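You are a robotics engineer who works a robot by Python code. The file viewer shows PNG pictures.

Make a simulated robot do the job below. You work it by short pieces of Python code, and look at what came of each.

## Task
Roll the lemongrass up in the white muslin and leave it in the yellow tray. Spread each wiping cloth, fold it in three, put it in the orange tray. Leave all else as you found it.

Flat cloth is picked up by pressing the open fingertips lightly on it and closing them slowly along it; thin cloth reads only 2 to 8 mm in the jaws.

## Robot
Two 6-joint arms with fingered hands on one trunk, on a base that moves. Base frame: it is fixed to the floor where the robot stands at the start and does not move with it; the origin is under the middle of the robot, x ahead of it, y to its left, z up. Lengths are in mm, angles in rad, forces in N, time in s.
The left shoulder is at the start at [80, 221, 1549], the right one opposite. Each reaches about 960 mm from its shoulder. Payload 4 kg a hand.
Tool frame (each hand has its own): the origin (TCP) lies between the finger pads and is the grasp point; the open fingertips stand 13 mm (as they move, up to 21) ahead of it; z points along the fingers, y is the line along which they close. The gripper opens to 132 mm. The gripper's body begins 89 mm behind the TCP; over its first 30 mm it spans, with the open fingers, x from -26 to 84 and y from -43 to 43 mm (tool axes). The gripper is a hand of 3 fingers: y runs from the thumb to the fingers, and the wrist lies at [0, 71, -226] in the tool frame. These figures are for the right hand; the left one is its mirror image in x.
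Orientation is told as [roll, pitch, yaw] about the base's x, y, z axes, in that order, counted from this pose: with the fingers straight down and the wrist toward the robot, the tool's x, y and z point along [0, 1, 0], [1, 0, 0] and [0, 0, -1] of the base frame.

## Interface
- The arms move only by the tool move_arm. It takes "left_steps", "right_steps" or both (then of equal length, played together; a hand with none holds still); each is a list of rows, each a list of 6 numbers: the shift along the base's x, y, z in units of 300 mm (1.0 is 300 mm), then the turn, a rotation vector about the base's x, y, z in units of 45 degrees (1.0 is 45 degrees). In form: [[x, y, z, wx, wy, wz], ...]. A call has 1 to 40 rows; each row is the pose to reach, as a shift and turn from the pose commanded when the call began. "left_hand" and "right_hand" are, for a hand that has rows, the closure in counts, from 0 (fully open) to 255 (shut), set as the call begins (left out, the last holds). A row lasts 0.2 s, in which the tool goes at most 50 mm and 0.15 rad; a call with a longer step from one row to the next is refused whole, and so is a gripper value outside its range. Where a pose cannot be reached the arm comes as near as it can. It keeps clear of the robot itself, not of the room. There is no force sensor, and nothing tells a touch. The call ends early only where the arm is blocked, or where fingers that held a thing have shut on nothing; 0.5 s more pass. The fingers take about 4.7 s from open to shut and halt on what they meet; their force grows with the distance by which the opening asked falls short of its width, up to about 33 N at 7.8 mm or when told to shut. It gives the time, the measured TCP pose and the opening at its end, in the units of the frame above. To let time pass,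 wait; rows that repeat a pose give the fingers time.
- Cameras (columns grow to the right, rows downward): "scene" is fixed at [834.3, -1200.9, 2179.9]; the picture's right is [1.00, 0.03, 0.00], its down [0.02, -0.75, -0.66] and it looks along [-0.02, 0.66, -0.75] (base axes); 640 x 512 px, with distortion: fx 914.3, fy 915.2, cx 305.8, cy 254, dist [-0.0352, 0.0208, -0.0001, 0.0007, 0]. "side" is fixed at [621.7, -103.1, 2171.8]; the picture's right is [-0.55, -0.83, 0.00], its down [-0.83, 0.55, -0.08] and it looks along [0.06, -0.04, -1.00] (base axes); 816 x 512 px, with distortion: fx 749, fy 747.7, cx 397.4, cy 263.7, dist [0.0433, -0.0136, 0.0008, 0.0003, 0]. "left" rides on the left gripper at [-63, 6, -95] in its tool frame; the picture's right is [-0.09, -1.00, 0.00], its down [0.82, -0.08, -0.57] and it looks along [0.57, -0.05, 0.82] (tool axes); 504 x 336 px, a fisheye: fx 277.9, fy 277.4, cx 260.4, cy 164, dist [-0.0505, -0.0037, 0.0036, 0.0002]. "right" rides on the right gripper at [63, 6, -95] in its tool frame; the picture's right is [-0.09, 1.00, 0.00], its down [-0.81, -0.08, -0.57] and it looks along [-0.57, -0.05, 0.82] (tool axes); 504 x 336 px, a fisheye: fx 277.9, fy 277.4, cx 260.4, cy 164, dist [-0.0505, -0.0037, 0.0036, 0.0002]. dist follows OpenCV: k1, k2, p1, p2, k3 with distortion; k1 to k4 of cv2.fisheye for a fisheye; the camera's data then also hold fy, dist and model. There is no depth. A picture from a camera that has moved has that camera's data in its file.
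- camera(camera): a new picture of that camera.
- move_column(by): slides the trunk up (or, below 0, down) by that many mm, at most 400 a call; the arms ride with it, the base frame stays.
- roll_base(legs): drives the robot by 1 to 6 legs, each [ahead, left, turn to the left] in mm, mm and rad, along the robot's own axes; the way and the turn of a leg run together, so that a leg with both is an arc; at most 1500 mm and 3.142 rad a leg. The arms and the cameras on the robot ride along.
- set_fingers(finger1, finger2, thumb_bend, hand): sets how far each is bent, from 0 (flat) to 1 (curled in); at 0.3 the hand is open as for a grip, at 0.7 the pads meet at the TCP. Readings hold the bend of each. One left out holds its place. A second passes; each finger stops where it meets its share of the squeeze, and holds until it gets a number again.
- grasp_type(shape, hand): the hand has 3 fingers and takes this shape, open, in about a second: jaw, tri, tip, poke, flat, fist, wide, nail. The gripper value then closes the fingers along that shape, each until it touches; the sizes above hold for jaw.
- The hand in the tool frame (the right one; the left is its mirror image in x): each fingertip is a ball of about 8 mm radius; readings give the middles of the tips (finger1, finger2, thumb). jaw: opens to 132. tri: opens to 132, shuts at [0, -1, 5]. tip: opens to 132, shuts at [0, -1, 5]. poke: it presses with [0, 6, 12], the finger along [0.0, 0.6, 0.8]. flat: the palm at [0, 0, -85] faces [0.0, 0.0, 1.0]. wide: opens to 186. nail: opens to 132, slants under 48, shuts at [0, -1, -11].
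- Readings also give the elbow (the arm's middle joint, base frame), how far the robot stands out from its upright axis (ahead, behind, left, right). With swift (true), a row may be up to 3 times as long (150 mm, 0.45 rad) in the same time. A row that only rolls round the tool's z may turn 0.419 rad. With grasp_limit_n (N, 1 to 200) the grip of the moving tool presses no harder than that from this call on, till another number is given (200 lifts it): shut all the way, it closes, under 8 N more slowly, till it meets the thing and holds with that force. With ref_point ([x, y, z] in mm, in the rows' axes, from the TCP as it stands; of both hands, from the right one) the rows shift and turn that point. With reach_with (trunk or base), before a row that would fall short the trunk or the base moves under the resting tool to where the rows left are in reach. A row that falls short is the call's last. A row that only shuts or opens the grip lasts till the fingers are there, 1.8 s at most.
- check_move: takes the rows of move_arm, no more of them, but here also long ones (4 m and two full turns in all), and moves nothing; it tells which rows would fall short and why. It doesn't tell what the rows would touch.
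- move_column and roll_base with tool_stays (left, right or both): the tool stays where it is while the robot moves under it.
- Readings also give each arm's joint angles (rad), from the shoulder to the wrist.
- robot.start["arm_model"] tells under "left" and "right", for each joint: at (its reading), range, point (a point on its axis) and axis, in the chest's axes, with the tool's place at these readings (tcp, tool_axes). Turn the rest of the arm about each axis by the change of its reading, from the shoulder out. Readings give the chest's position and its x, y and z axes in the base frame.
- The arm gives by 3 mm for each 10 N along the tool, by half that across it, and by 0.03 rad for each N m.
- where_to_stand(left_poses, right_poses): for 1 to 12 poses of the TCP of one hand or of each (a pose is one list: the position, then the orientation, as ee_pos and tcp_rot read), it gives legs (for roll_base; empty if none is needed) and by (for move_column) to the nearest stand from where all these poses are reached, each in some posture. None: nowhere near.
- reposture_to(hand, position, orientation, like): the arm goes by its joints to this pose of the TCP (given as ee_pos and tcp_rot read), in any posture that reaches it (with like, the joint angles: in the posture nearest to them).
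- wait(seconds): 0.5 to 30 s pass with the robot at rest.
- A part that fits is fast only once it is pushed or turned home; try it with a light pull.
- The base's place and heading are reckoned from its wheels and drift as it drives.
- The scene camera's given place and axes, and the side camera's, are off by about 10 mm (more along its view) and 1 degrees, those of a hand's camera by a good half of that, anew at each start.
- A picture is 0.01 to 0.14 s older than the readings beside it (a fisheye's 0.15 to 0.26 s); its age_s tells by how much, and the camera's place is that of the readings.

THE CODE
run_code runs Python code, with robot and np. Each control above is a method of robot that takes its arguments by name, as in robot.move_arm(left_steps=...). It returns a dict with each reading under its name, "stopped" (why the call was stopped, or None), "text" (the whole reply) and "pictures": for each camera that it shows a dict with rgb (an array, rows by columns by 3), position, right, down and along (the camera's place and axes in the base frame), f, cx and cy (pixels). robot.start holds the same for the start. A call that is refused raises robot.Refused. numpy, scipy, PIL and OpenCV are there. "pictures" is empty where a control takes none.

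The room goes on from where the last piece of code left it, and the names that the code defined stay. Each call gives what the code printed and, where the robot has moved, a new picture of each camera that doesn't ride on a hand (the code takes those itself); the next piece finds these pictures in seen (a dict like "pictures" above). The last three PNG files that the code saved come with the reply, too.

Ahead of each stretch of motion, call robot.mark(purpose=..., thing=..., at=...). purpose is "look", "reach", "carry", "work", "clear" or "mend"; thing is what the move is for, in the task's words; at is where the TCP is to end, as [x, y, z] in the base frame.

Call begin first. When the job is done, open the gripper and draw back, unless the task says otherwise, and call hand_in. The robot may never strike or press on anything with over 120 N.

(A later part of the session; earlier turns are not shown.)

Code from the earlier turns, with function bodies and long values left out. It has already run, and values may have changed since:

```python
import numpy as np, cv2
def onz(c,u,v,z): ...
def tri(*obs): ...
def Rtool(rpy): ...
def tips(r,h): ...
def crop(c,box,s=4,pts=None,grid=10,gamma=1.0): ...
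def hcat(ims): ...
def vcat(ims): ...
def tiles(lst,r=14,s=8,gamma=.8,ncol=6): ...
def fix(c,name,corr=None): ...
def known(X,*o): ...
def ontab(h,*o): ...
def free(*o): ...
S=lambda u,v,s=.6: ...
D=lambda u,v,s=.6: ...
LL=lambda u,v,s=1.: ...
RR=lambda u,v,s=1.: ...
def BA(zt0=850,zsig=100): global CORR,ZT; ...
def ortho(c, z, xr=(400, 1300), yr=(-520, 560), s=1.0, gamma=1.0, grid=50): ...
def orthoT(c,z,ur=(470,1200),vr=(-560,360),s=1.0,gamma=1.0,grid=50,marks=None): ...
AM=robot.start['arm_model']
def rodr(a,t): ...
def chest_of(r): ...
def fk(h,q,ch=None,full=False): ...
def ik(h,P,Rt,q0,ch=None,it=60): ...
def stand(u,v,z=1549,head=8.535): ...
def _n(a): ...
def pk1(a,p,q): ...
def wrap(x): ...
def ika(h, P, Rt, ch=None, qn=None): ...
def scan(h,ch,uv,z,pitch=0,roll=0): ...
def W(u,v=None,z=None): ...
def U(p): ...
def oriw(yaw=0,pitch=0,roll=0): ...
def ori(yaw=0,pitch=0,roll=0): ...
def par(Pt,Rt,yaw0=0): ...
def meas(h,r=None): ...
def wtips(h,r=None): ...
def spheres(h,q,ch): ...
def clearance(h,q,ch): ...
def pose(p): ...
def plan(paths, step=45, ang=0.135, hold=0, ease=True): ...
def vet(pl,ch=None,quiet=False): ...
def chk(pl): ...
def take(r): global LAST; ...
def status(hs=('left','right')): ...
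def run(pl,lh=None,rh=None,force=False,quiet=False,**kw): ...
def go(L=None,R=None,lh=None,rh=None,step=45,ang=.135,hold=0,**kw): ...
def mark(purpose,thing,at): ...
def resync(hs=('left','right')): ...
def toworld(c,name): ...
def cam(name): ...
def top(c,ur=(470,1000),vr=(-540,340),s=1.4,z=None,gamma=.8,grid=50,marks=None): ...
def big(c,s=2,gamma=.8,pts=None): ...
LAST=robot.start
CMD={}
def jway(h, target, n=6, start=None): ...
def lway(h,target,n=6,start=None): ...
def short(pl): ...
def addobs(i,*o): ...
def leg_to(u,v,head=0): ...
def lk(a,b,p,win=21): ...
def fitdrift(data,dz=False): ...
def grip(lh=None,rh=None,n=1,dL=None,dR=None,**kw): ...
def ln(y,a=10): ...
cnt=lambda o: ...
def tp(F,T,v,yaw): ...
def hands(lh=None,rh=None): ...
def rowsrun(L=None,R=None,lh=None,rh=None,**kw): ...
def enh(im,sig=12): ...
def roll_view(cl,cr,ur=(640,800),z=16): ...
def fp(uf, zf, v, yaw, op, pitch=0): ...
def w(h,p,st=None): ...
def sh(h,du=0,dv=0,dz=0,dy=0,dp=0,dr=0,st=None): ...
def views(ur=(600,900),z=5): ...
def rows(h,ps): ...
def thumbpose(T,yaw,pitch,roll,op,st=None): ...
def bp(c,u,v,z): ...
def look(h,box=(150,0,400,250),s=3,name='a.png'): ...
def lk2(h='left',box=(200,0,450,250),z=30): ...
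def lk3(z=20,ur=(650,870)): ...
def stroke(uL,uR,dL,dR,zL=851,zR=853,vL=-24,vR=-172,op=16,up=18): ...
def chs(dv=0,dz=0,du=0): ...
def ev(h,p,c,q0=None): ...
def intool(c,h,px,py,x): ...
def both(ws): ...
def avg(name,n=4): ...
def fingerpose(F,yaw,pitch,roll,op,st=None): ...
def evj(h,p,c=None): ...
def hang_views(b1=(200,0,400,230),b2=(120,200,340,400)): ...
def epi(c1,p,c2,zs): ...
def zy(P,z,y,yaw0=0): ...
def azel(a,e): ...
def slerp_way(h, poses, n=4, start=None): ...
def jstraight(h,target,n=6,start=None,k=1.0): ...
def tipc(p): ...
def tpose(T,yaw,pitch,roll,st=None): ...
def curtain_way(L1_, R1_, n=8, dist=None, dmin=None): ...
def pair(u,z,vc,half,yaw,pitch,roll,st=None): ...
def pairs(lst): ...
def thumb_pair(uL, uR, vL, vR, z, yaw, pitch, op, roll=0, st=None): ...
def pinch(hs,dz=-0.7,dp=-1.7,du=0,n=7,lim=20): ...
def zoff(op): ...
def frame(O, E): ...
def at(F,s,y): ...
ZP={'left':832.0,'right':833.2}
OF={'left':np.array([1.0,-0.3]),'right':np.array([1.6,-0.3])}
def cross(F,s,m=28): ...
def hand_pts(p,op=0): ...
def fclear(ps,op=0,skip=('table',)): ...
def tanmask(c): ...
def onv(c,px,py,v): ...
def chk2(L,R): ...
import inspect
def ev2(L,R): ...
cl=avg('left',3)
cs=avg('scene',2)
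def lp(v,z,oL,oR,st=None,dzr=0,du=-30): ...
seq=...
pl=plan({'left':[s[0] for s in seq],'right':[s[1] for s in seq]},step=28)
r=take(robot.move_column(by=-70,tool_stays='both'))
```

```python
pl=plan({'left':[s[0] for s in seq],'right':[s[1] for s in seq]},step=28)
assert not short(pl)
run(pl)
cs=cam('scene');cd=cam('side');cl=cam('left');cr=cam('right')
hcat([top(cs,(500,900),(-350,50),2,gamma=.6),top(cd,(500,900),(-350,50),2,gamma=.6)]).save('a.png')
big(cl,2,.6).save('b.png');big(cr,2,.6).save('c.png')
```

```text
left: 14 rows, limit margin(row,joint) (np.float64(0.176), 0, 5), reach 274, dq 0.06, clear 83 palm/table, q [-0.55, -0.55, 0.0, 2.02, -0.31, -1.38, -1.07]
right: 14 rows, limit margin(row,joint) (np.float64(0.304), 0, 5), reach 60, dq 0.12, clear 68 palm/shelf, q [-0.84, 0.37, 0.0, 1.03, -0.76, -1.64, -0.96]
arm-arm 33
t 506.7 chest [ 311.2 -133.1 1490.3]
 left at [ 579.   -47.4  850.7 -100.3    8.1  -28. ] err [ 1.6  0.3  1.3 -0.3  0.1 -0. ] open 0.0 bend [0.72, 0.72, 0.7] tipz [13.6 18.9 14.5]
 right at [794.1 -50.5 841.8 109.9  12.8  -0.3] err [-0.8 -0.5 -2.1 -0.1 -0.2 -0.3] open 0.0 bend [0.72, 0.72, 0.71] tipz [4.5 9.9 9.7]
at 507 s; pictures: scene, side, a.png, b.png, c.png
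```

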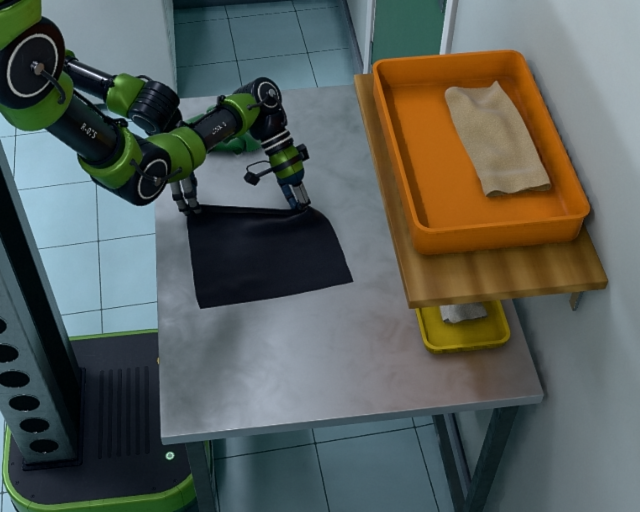

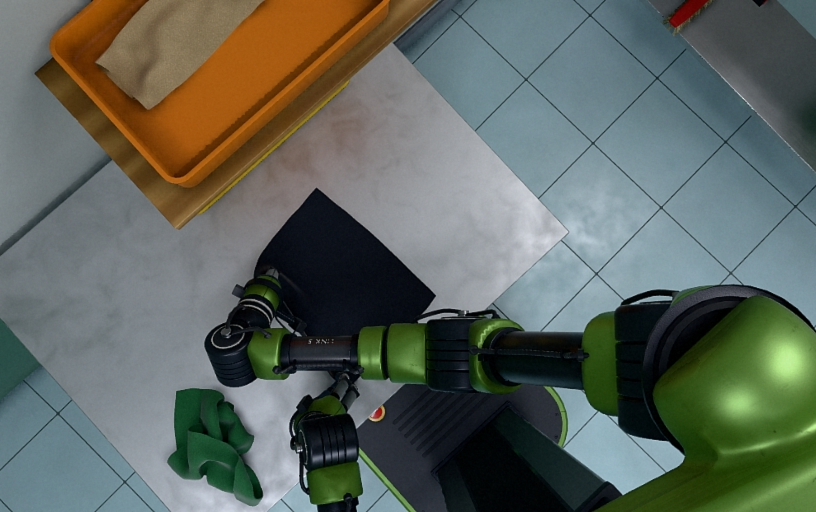

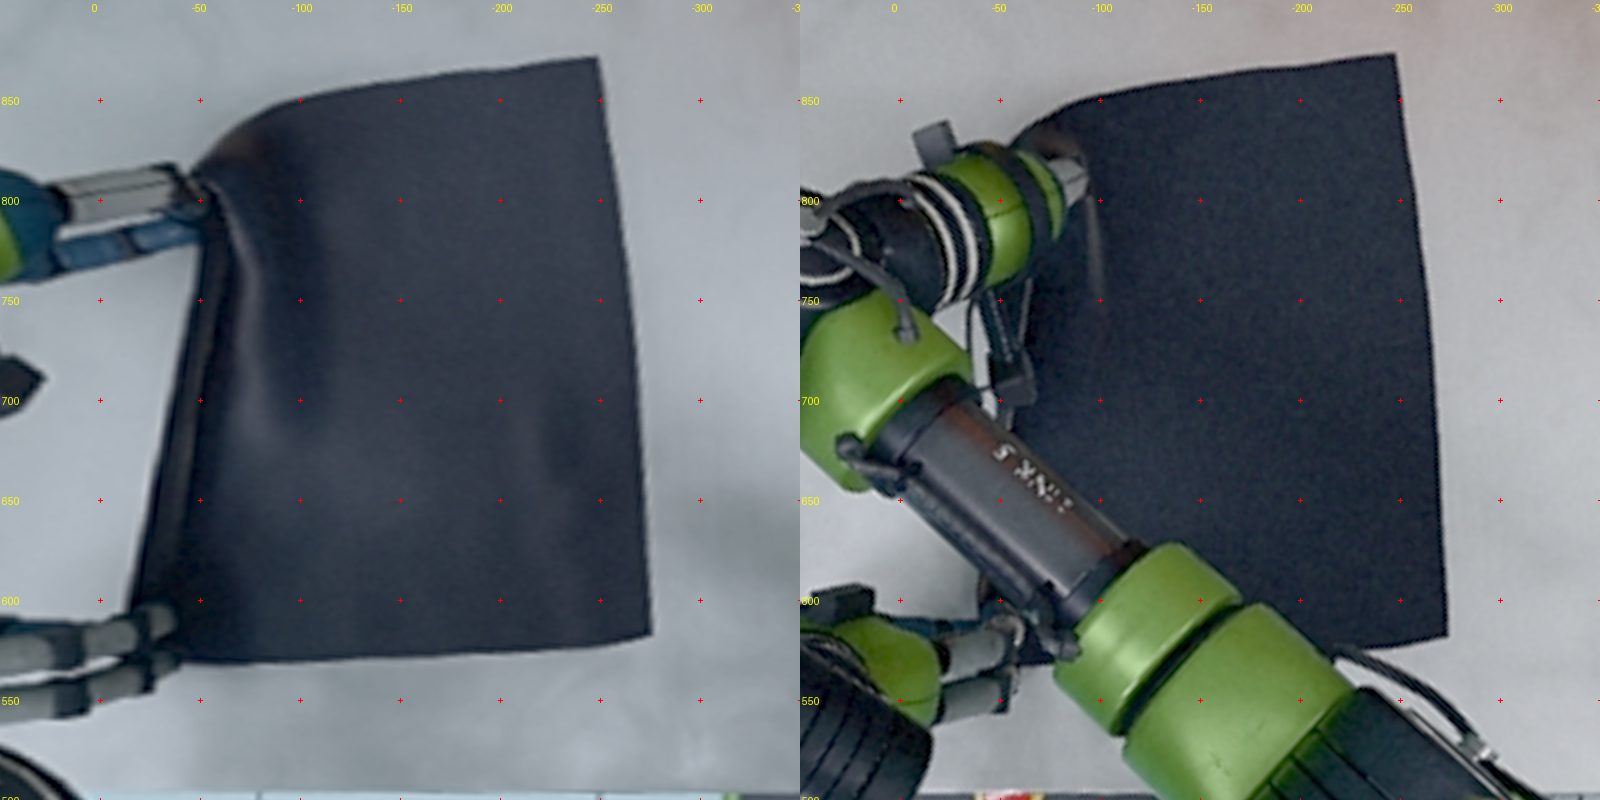

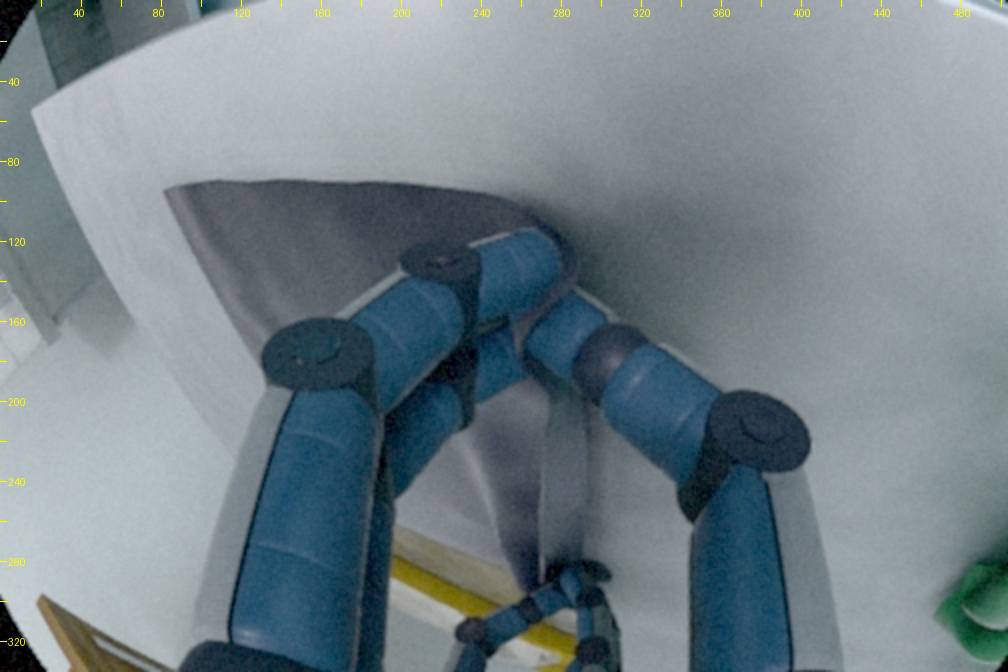

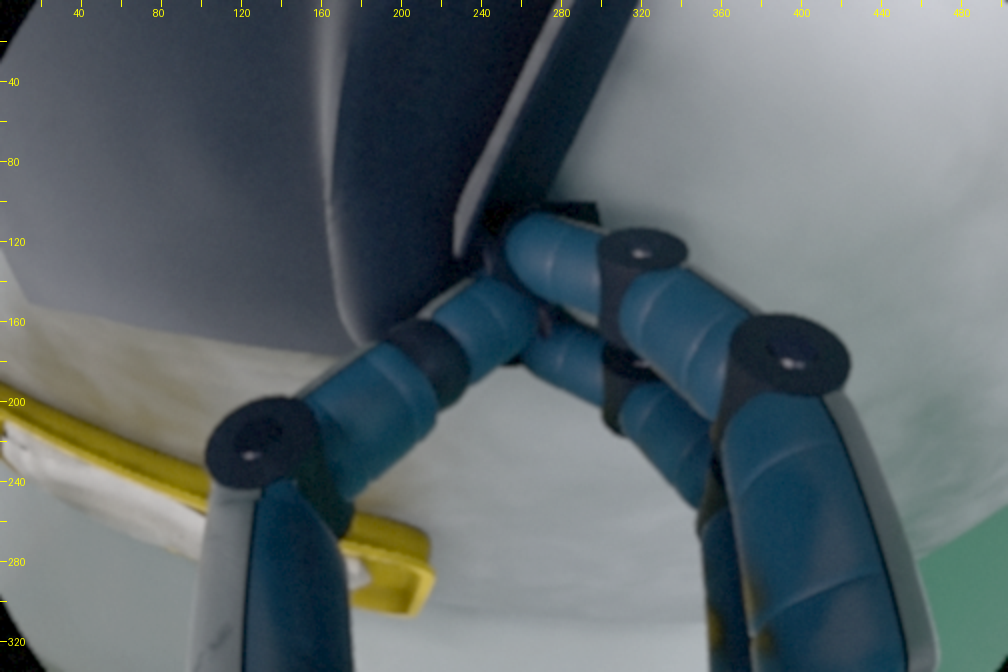

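```python
print(np.round(onz(cr,298,102,ZT+3)),np.round(onz(cr,298,102,ZT+10)),np.round(onz(cr,299,111,ZT+3)))
for o in [(70,13,-4),(60,13,-6),(60,8,-4),(55,16,-8)]:
    for T in [(798,-38,838),(812,-15,836)]:
        print(o,T,chk2(CMD['left'],tpose(T,*o)))
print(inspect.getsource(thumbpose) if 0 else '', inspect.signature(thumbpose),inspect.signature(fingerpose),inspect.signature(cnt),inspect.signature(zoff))
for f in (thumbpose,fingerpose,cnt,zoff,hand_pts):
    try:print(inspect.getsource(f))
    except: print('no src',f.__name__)
```

```text
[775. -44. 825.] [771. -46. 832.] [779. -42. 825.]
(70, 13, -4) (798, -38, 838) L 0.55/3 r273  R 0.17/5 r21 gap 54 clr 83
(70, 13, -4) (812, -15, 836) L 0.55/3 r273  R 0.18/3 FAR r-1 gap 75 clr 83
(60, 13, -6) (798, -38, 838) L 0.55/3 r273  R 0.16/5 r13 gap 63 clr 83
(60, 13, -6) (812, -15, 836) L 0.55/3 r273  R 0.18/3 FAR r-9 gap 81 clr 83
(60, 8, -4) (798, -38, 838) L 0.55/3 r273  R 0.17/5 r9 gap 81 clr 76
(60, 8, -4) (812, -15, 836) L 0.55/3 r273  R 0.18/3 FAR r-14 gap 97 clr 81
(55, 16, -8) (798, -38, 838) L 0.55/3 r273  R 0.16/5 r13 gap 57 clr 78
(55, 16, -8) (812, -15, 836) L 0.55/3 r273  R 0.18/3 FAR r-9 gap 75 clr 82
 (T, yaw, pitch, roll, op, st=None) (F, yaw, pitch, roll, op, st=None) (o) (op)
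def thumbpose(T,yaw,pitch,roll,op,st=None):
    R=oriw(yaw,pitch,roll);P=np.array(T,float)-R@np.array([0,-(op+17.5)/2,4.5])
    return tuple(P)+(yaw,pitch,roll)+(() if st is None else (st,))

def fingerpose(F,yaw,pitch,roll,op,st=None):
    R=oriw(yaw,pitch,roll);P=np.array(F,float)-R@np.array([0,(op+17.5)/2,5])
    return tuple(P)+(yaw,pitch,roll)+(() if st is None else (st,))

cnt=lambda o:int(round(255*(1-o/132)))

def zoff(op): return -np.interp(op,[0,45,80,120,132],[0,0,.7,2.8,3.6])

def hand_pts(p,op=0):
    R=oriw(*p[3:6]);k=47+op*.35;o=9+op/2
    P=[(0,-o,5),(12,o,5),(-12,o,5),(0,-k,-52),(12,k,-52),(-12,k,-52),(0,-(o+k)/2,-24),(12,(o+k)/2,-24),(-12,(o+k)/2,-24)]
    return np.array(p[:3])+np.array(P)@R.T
at 507 s; pictures: none, as the robot has not moved
```

```python
def ev1(h,p,c=None):
    c=c or chest_of(LAST);q,m,r=ika(h,*pose(np.array(p[:6],float)),c,np.array(LAST[h+'_joint angles']));return round(m,2),round(r),np.round(q,2).tolist()
for dz in (0,-40,-80):
    for o in [(45,8,0),(45,15,5),(30,8,0),(30,15,5),(30,15,15),(30,25,10),(20,15,10),(30,8,15),(20,8,20)]:
        print(dz,o,ev1('right',tpose((792,-22,840),*o),chs(dz=dz)))
print(AM['right']['range'])
```

```text
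0 (45, 8, 0) (np.float64(0.14), 15, [-0.74, 0.64, 0.0, 0.62, -0.11, -1.86, -0.02])
0 (45, 15, 5) (np.float64(0.16), 46, [-0.74, 0.47, 0.0, 0.93, -0.12, -1.85, -0.01])
0 (30, 8, 0) (np.float64(0.15), 17, [-0.7, 0.63, 0.0, 0.65, 0.05, -1.86, 0.2])
0 (30, 15, 5) (np.float64(0.17), 48, [-0.71, 0.46, 0.0, 0.95, 0.03, -1.84, 0.2])
0 (30, 15, 15) (np.float64(0.22), 68, [-0.65, 0.37, 0.0, 1.09, 0.13, -1.79, 0.09])
0 (30, 25, 10) (np.float64(0.28), 81, [-0.73, 0.31, 0.0, 1.17, -0.01, -1.72, 0.23])
0 (20, 15, 10) (np.float64(0.21), 61, [-0.66, 0.4, 0.0, 1.04, 0.18, -1.8, 0.29])
0 (30, 8, 15) (np.float64(0.17), 48, [-0.62, 0.46, 0.0, 0.95, 0.18, -1.84, 0.04])
0 (20, 8, 20) (np.float64(0.2), 54, [-0.56, 0.42, 0.0, 0.99, 0.33, -1.81, 0.12])
-40 (45, 8, 0) (np.float64(-0.03), 38, [-0.74, 0.58, 0.0, 0.86, -0.12, -2.04, -0.04])
-40 (45, 15, 5) (np.float64(0.02), 70, [-0.74, 0.44, 0.0, 1.1, -0.13, -1.99, -0.03])
-40 (30, 8, 0) (np.float64(-0.02), 40, [-0.7, 0.57, 0.0, 0.88, 0.05, -2.03, 0.21])
-40 (30, 15, 5) (np.float64(0.03), 72, [-0.71, 0.43, 0.0, 1.11, 0.04, -1.98, 0.21])
-40 (30, 15, 15) (np.float64(0.09), 92, [-0.65, 0.35, 0.0, 1.24, 0.13, -1.91, 0.11])
-40 (30, 25, 10) (np.float64(0.16), 106, [-0.73, 0.29, 0.0, 1.31, -0.01, -1.85, 0.23])
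-40 (20, 15, 10) (np.float64(0.08), 85, [-0.66, 0.38, 0.0, 1.19, 0.19, -1.93, 0.31])
-40 (30, 8, 15) (np.float64(0.03), 72, [-0.62, 0.43, 0.0, 1.11, 0.19, -1.98, 0.07])
-40 (20, 8, 20) (np.float64(0.07), 78, [-0.56, 0.39, 0.0, 1.15, 0.35, -1.93, 0.17])
-80 (45, 8, 0) (np.float64(-0.16), 59, [-0.74, 0.55, 0.0, 1.03, -0.13, -2.17, -0.06])
-80 (45, 15, 5) (np.float64(-0.1), 92, [-0.74, 0.43, 0.0, 1.23, -0.14, -2.11, -0.05])
-80 (30, 8, 0) (np.float64(-0.16), 61, [-0.7, 0.54, 0.0, 1.04, 0.05, -2.16, 0.22])
-80 (30, 15, 5) (np.float64(-0.09), 94, [-0.71, 0.42, 0.0, 1.24, 0.04, -2.1, 0.21])
-80 (30, 15, 15) (np.float64(-0.03), 115, [-0.65, 0.35, 0.0, 1.36, 0.14, -2.03, 0.13])
-80 (30, 25, 10) (np.float64(0.04), 130, [-0.73, 0.29, 0.0, 1.43, -0.01, -1.96, 0.23])
-80 (20, 15, 10) (np.float64(-0.04), 107, [-0.66, 0.38, 0.0, 1.32, 0.2, -2.04, 0.34])
-80 (30, 8, 15) (np.float64(-0.09), 94, [-0.61, 0.42, 0.0, 1.25, 0.2, -2.1, 0.1])
-80 (20, 8, 20) (np.float64(-0.04), 101, [-0.56, 0.38, 0.0, 1.28, 0.37, -2.05, 0.22])
[[-1.8675, 1.8675], [-1.15192, 2.16421], [0.0, 0.0], [0.03491, 2.56563], [-2.86234, 2.86234], [-2.00713, 2.00713], [-3.00197, 3.00197]]
at 507 s; pictures: none, as the robot has not moved
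```

```python
wl=[tpose((577.5,-44,845),-100,8,-27),tpose((577,-38,843),-100,8,-25)]
wr=[tpose((795,-36,843),70,13,1),tpose((794,-22,842),30,12,3)]
pl=plan({'left':wl,'right':wr},step=20,ang=.14);assert not short(pl)
mark('work','navy wiping cloth (spread)',wr[-1]);run(pl)
def look(ur=(500,900),vr=(-350,50),s=2,g=.6):
    global cs,cd,cl,cr
    cs=cam('scene');cd=cam('side');cl=cam('left');cr=cam('right')
    hcat([top(cs,ur,vr,s,gamma=g),top(cd,ur,vr,s,gamma=g)]).save('a.png')
    hcat([crop(cl,(30,0,504,336),2,grid=20,gamma=g),crop(cr,(0,0,474,336),2,grid=20,gamma=g)]).save('b.png')
look()
```

```text
left: 11 rows, limit margin(row,joint) (np.float64(0.546), 4, 3), reach 273, dq 0.01, clear 83 palm/table, q [-0.57, -0.55, 0.0, 2.02, -0.35, -1.41, -1.06]
right: 11 rows, limit margin(row,joint) (np.float64(0.125), 7, 5), reach 35, dq 0.11, clear 48 wrist/shelf, q [-0.7, 0.53, 0.0, 0.84, 0.04, -1.86, 0.2]
arm-arm 36
t 510.2 chest [ 311.5 -133.2 1490.3]
 left at [ 577.2  -35.8  848.  -100.     8.2  -25. ] err [ 0.8  0.1  0.5 -0.   0.2  0. ] open 0.0 bend [0.72, 0.72, 0.7] tipz [10.8 15.9 12. ]
 right at [794.2 -22.7 846.2  30.1  12.    3.1] err [ 1.2 -0.4 -0.7  0.1 -0.   0.1] open 0.0 bend [0.72, 0.72, 0.71] tipz [10.8 13.3 11.9]
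at 511 s; pictures: scene, side, a.png, b.png
```

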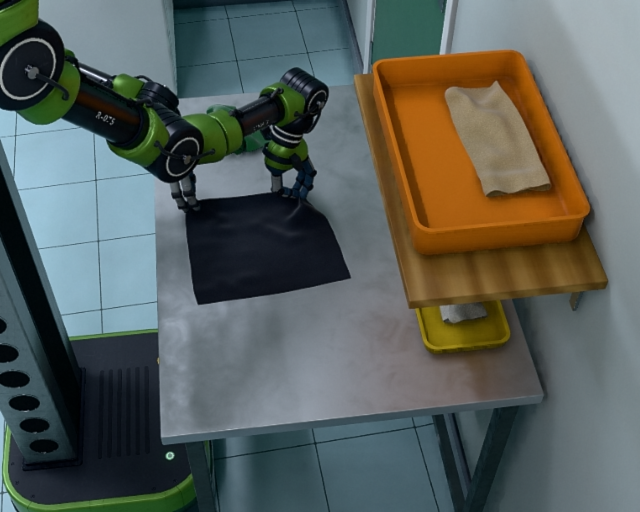

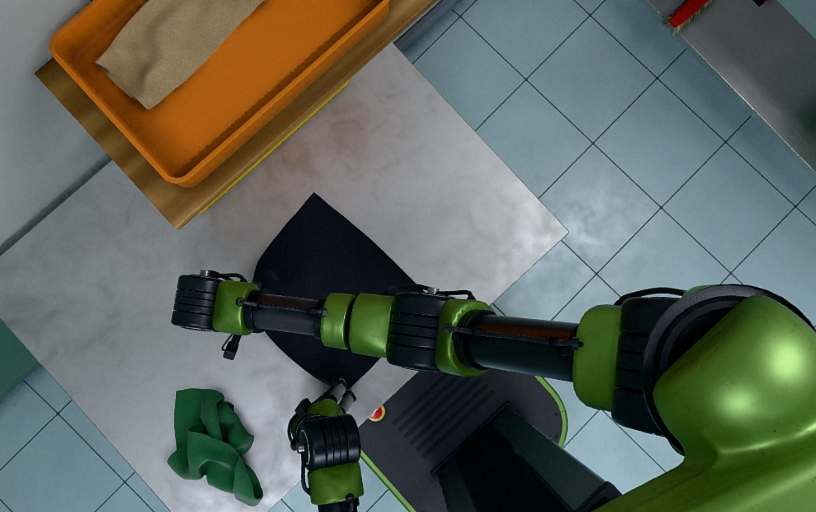

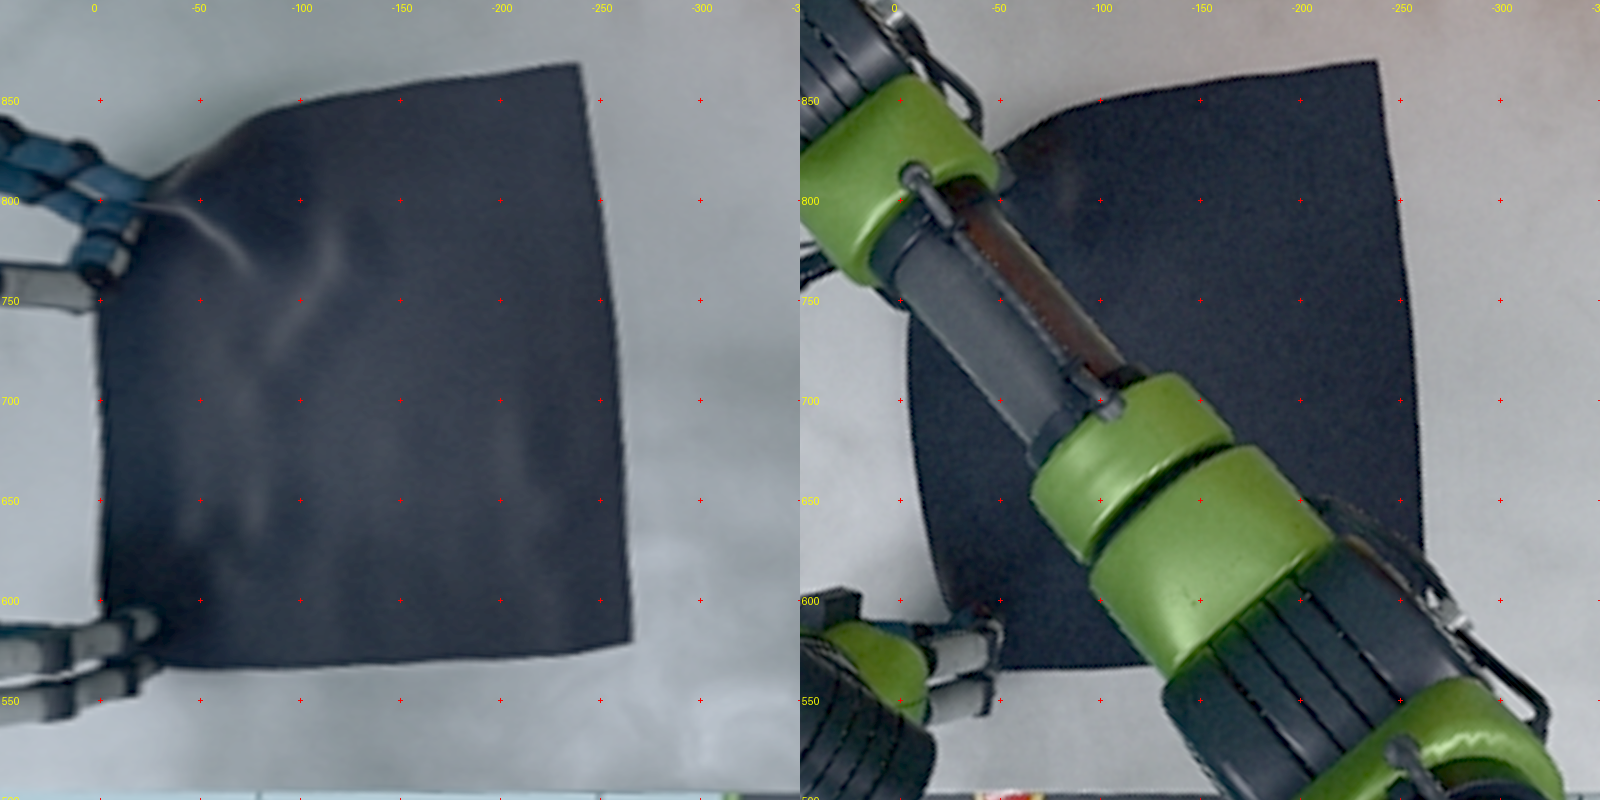

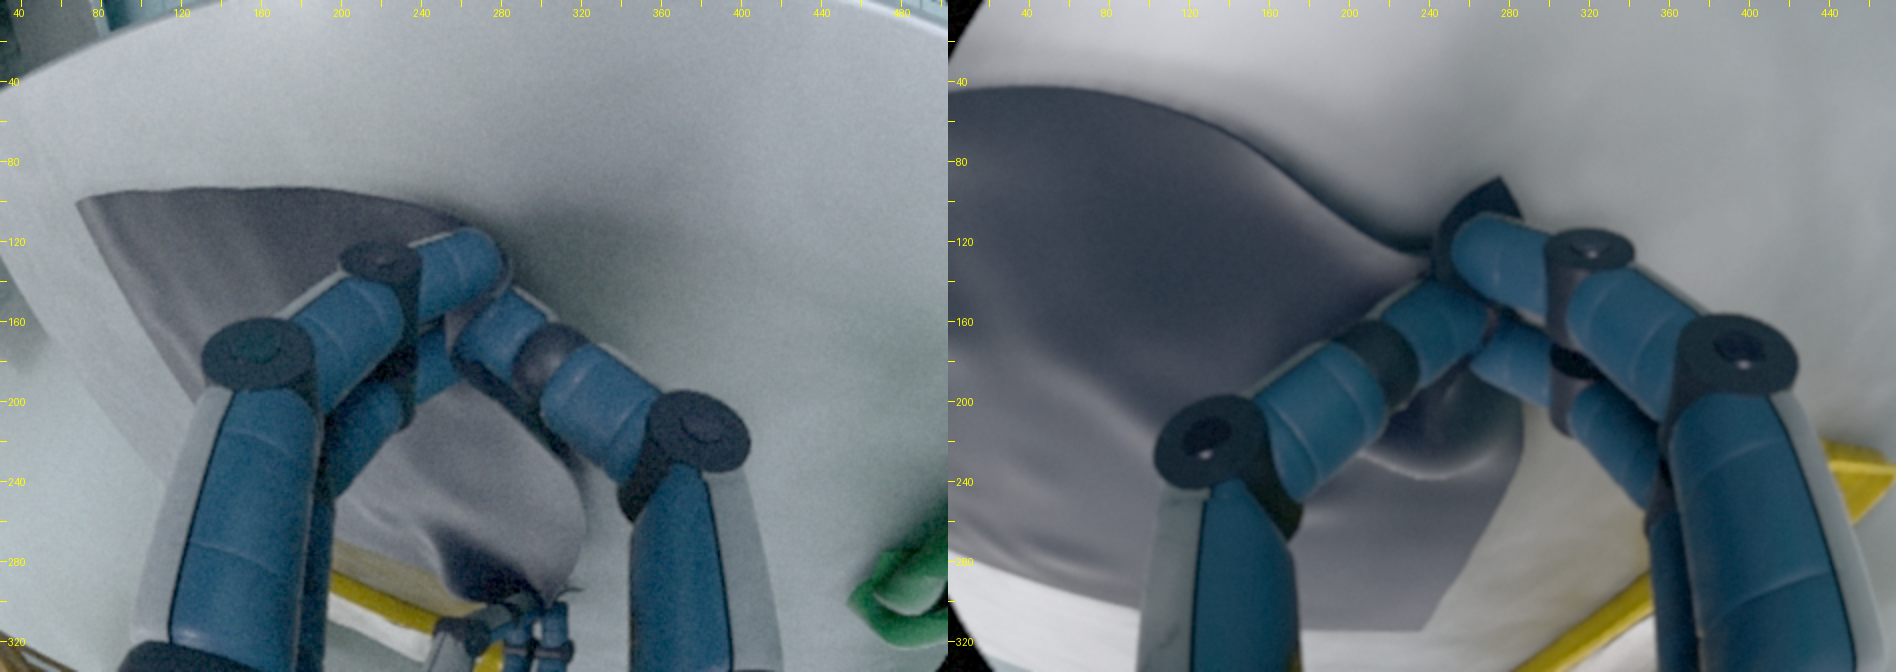

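```python
wl=[tpose((575,-24,843),-100,8,-18,4),tpose((574,-18,846),-100,8,-15,4)]
wr=[tpose((803,-16,839),30,10,3),tpose((808,-13,839),30,9,3)]
pl=plan({'left':wl,'right':wr},step=3.0,ang=.03);print(len(pl['left']));assert not short(pl)
mark('clear','navy wiping cloth',wr[-1]);run(pl,lh=cnt(44),rh=cnt(44))
look()
```

```text
6
left: 6 rows, limit margin(row,joint) (np.float64(0.42), 5, 5), reach 273, dq 0.03, clear 85 palm/table, q [-0.67, -0.53, 0.0, 2.02, -0.49, -1.59, -0.99]
right: 6 rows, limit margin(row,joint) (np.float64(0.152), 0, 5), reach 12, dq 0.06, clear 39 wrist/shelf, q [-0.69, 0.67, 0.0, 0.58, 0.06, -1.79, 0.17]
arm-arm 90
t 514.7 chest [ 312.  -132.8 1490.3]
 left at [573.9 -16.7 850.7 -99.9   8.3 -15.1] err [ 0.6  0.  -0.1  0.1  0.3 -0.1] open 44.2 bend [0.56, 0.57, 0.56] tipz [20.4 25.2 10.1]
 right at [809.1 -13.6 842.9  30.    9.1   3.1] err [ 1.9 -0.3 -1.  -0.   0.1  0.1] open 45.8 bend [0.57, 0.57, 0.56] tipz [12.8 13.4  4.4]
at 515 s; pictures: scene, side, a.png, b.png
```

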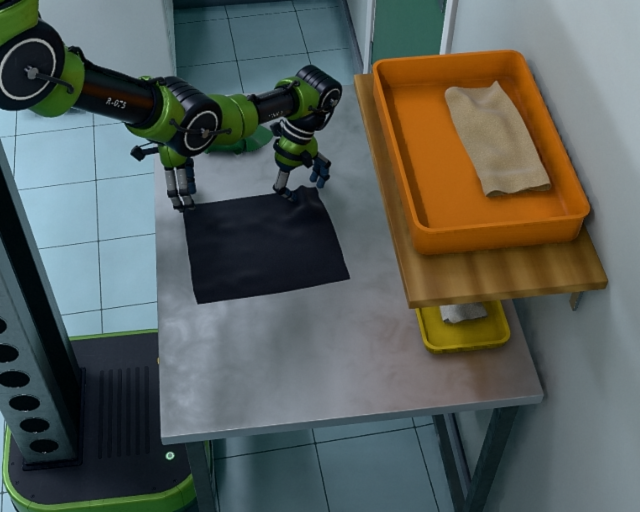

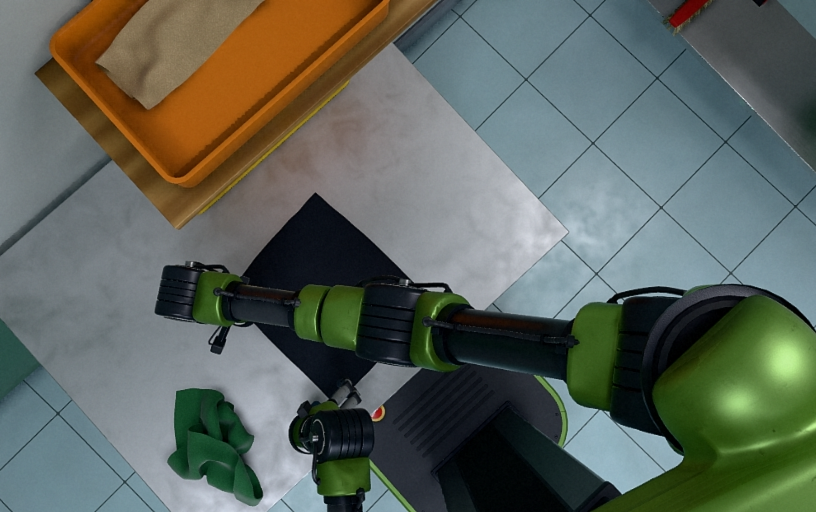

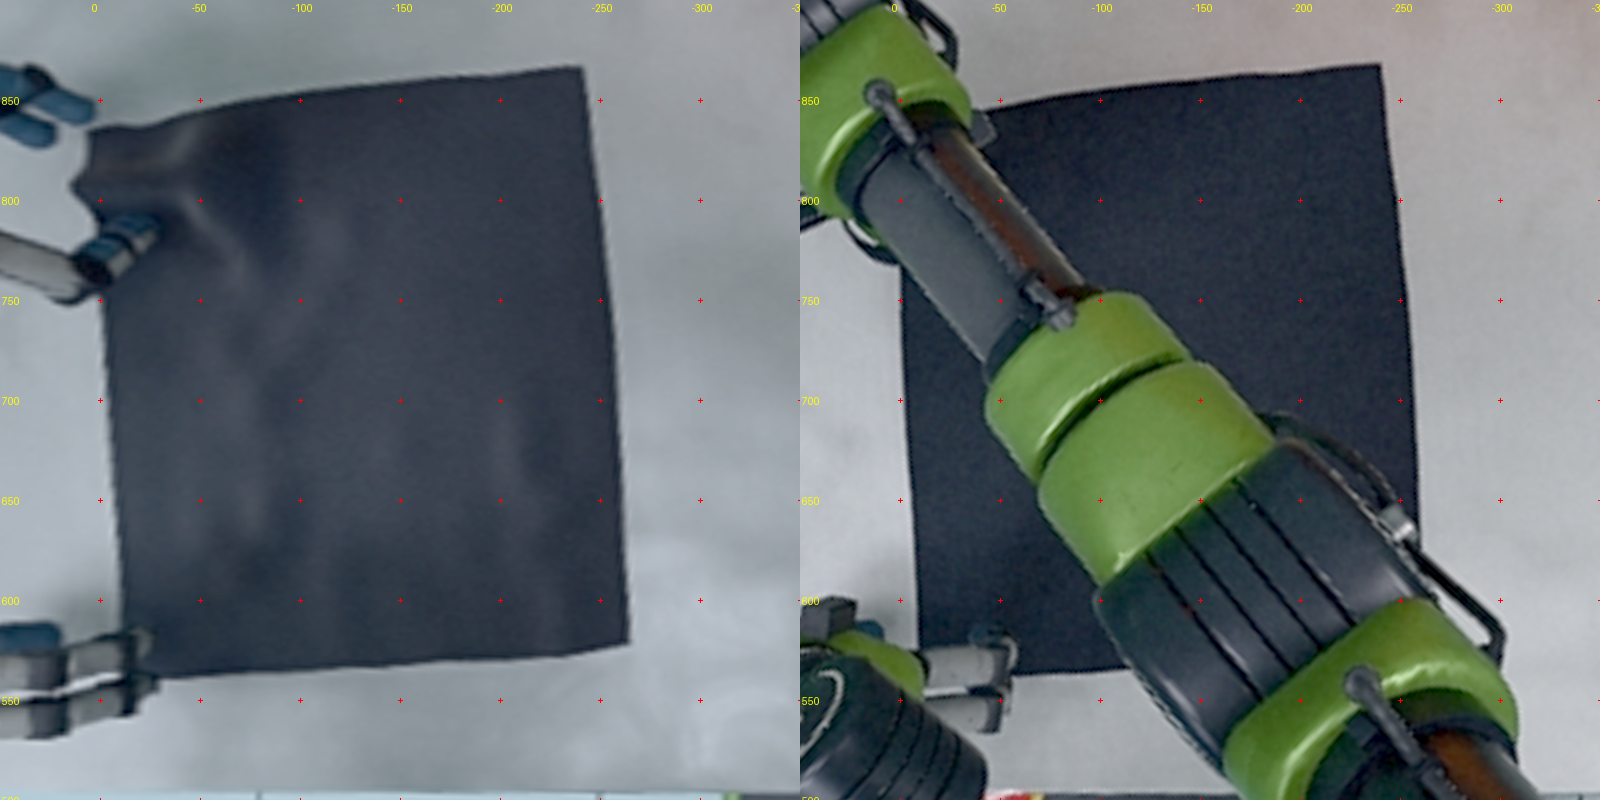

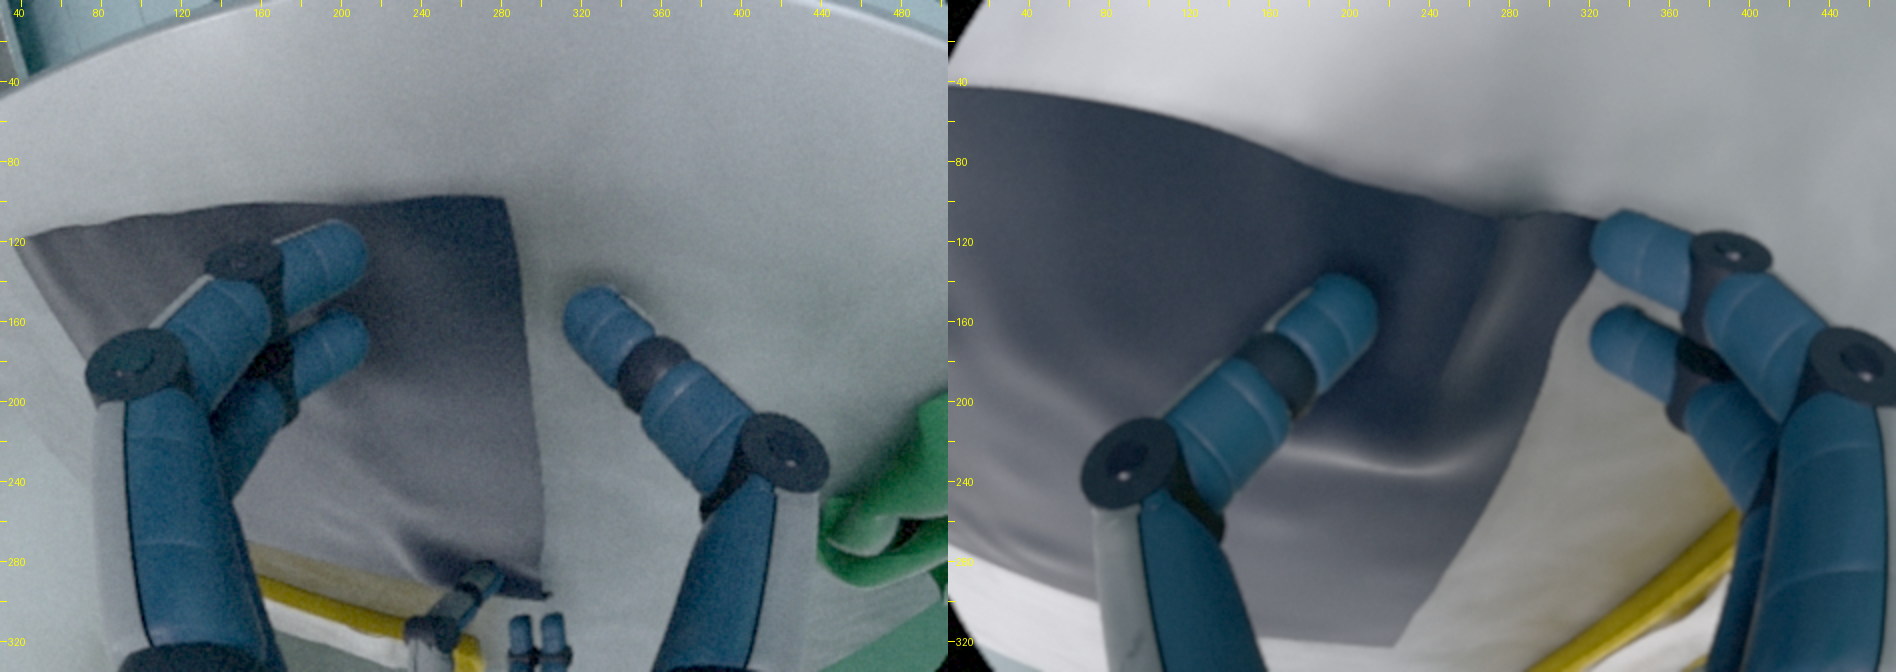

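```python
print(ZP,OF)
print('NL',np.round(onz(cl,281,98,ZT+1),1),'FR',np.round(onz(cr,222,322,ZT+1),1),'NR',np.round(onz(cl,37,118,ZT+1),1))
F=frame((561,-13),(577,-264));print(F)
PL,PR=cross(F,92);print(PL,PR)
def up(p,dz,st=None):
    q=np.array(p[:6],float);q[2]+=dz;return tuple(q) if st is None else tuple(q)+(st,)
wl=[sh('left',4,0,30,-8,0,3),(615,-26,900,-135,3,-6),(645,-33,890,-165,0,0),up(PL,40)]
wr=[sh('right',-6,-4,28,8,2,0),(750,-90,905,85,8,0),(690,-195,895,150,2,0),up(PR,40)]
pl=plan({'left':wl,'right':wr});print(vet(pl),short(pl))
```

```text
{'left': 832.0, 'right': 833.2} {'left': array([ 1. , -0.3]), 'right': array([ 1.6, -0.3])}
NL [558.7 -13.4 822.9] FR [ 865.8 -232.5  822.9] NR [ 572.  -251.4  822.9]
(array([561., -13.]), array([1. , 0.1]), array([ 0.1, -1. ]), np.float64(251.5094431626773), np.float64(3.6473856524568666))
[ 653.6  -34.8  832.  -176.4   -0.8    0. ] [ 665.4 -229.9  833.2  183.6   -0.8    0. ]
left: 21 rows, limit margin(row,joint) (np.float64(0.367), 0, 5), reach 263, dq 0.09, clear 120 palm/table, q [-0.57, -0.39, 0.0, 1.98, -0.45, -1.06, -2.39]
right: 21 rows, limit margin(row,joint) (np.float64(-0.099), 5, 5), reach 36, dq 0.18, clear 36 wrist/shelf, q [-0.52, -0.37, 0.0, 1.97, -0.33, -0.99, -2.6]
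arm-arm -22
['right hand would fall short: row 3, 4, 5, 6, 7, 8, 9, 10, 11, 12, 13, 14 (row 3: joint 5 at its end (1 is at the shoulder); short by 12.0 mm and 0.105 rad; another posture of the arm reaches the last pose; with reach_with the robot looks for a place from which the rows are in reach)']
False True
at 515 s; pictures: scene, side
```

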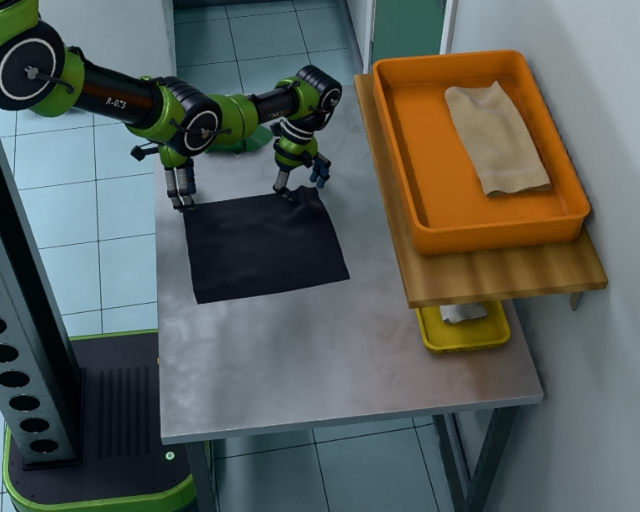

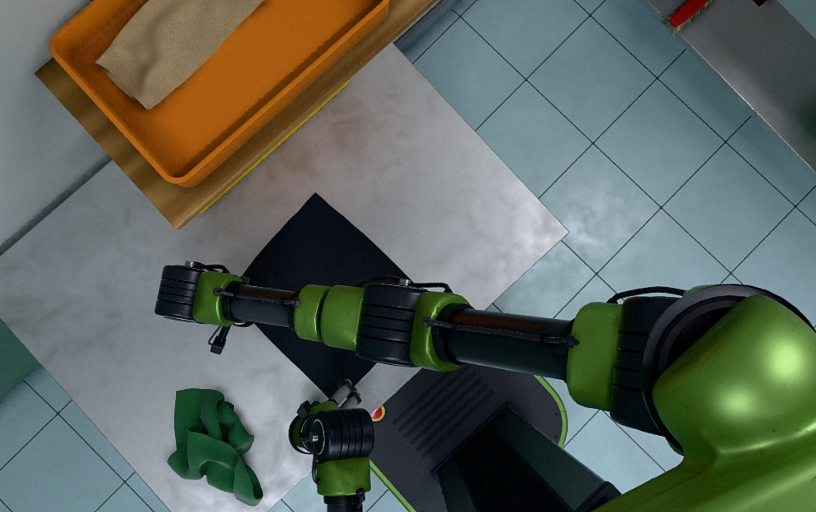

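```python
wl=[sh('left',2,3,25,-4,0,0),(590,-10,890,-118,6,-12),(615,-18,892,-145,4,-8),(642,-30,885,-168,1,-2),up(PL,38)]
wr=[sh('right',-5,-8,22,5,9,5),(770,-90,885,65,20,18),(720,-170,890,115,15,16),(680,-218,882,162,5,6),up(PR,38)]
pl=plan({'left':wl,'right':wr});print(vet(pl),short(pl))
def both(du,z,p,dv=0): 
    a=F[1];return tuple(np.r_[PL[:2]+a*du+[0,dv],z,PL[3],p,0]),tuple(np.r_[PR[:2]+a*du+[0,dv],z+1,PR[3],p,0])
for du,z,p in [(0,900,0),(-10,1035,0),(-10,1035,8),(70,935,0),(70,935,-8),(-10,845,25)]:
    print(du,z,p,chk2(*both(du,z,p)))
```

```text
left: 22 rows, limit margin(row,joint) (np.float64(0.406), 0, 5), reach 261, dq 0.07, clear 111 palm/table, q [-0.57, -0.39, 0.0, 1.97, -0.45, -1.05, -2.39]
right: 22 rows, limit margin(row,joint) (np.float64(0.127), 2, 5), reach 48, dq 0.21, clear 42 wrist/shelf, q [-0.52, -0.37, 0.0, 1.96, -0.33, -0.99, -2.59]
arm-arm 45
True False
0 900 0 L 0.50/3 r288  R 0.39/6 r284 gap 59 clr 148
-10 1035 0 L 0.14/3 r398  R 0.15/3 r395 gap 55 clr 187
-10 1035 8 L 0.11/3 r406  R 0.12/3 r404 gap 58 clr 203
70 935 0 L 0.38/6 r280  R 0.24/6 r272 gap 55 clr 130
70 935 -8 L 0.31/6 r265  R 0.18/6 r257 gap 53 clr 112
-10 845 25 L 0.62/1 r223  R 0.62/1 r224 gap 98 clr 82
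at 515 s; pictures: scene, side
```

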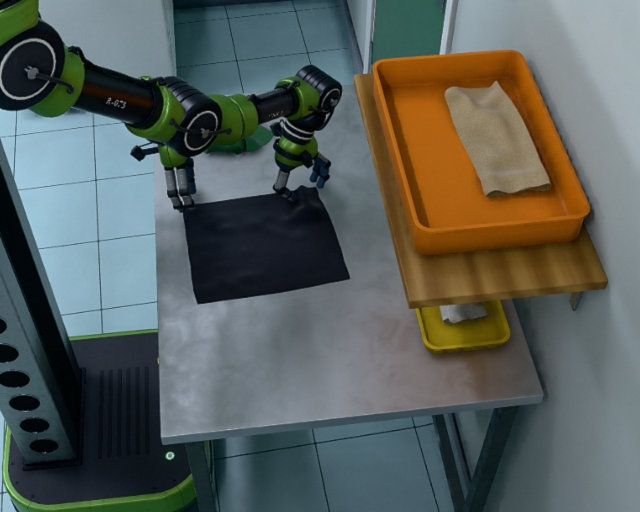

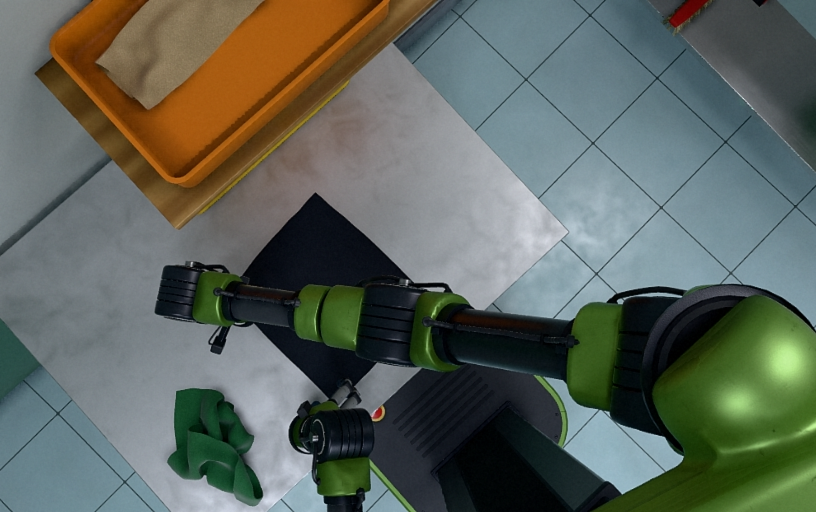

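```python
mark('reach','navy wiping cloth (fold line)',PR);run(pl,lh=cnt(34),rh=cnt(34))
look()
hcat([top(cl,(520,900),(-300,40),2,gamma=.6),top(cr,(520,900),(-300,40),2,gamma=.6)]).save('c.png')
```

```text
left: 22 rows, limit margin(row,joint) (np.float64(0.406), 0, 5), reach 261, dq 0.07, clear 111 palm/table, q [-0.57, -0.39, 0.0, 1.97, -0.45, -1.05, -2.39]
right: 22 rows, limit margin(row,joint) (np.float64(0.127), 2, 5), reach 48, dq 0.21, clear 42 wrist/shelf, q [-0.52, -0.37, 0.0, 1.96, -0.33, -0.99, -2.59]
arm-arm 45
t 520.5 chest [ 310.5 -134.6 1490.3]
 left at [ 653.7  -34.8  869.5 -176.4   -0.7   -0.3] err [ 0.1  0.  -0.5 -0.   0.1 -0.3] open 33.6 bend [0.6, 0.6, 0.6] tipz [34.5 34.8 35.5]
 right at [ 666.7 -230.3  870.2  183.6   -0.8   -0.2] err [ 1.2 -0.4 -1.  -0.   0.  -0.2] open 33.6 bend [0.6, 0.6, 0.6] tipz [35.2 36.2 36.1]
at 521 s; pictures: scene, side, a.png, b.png, c.png
```

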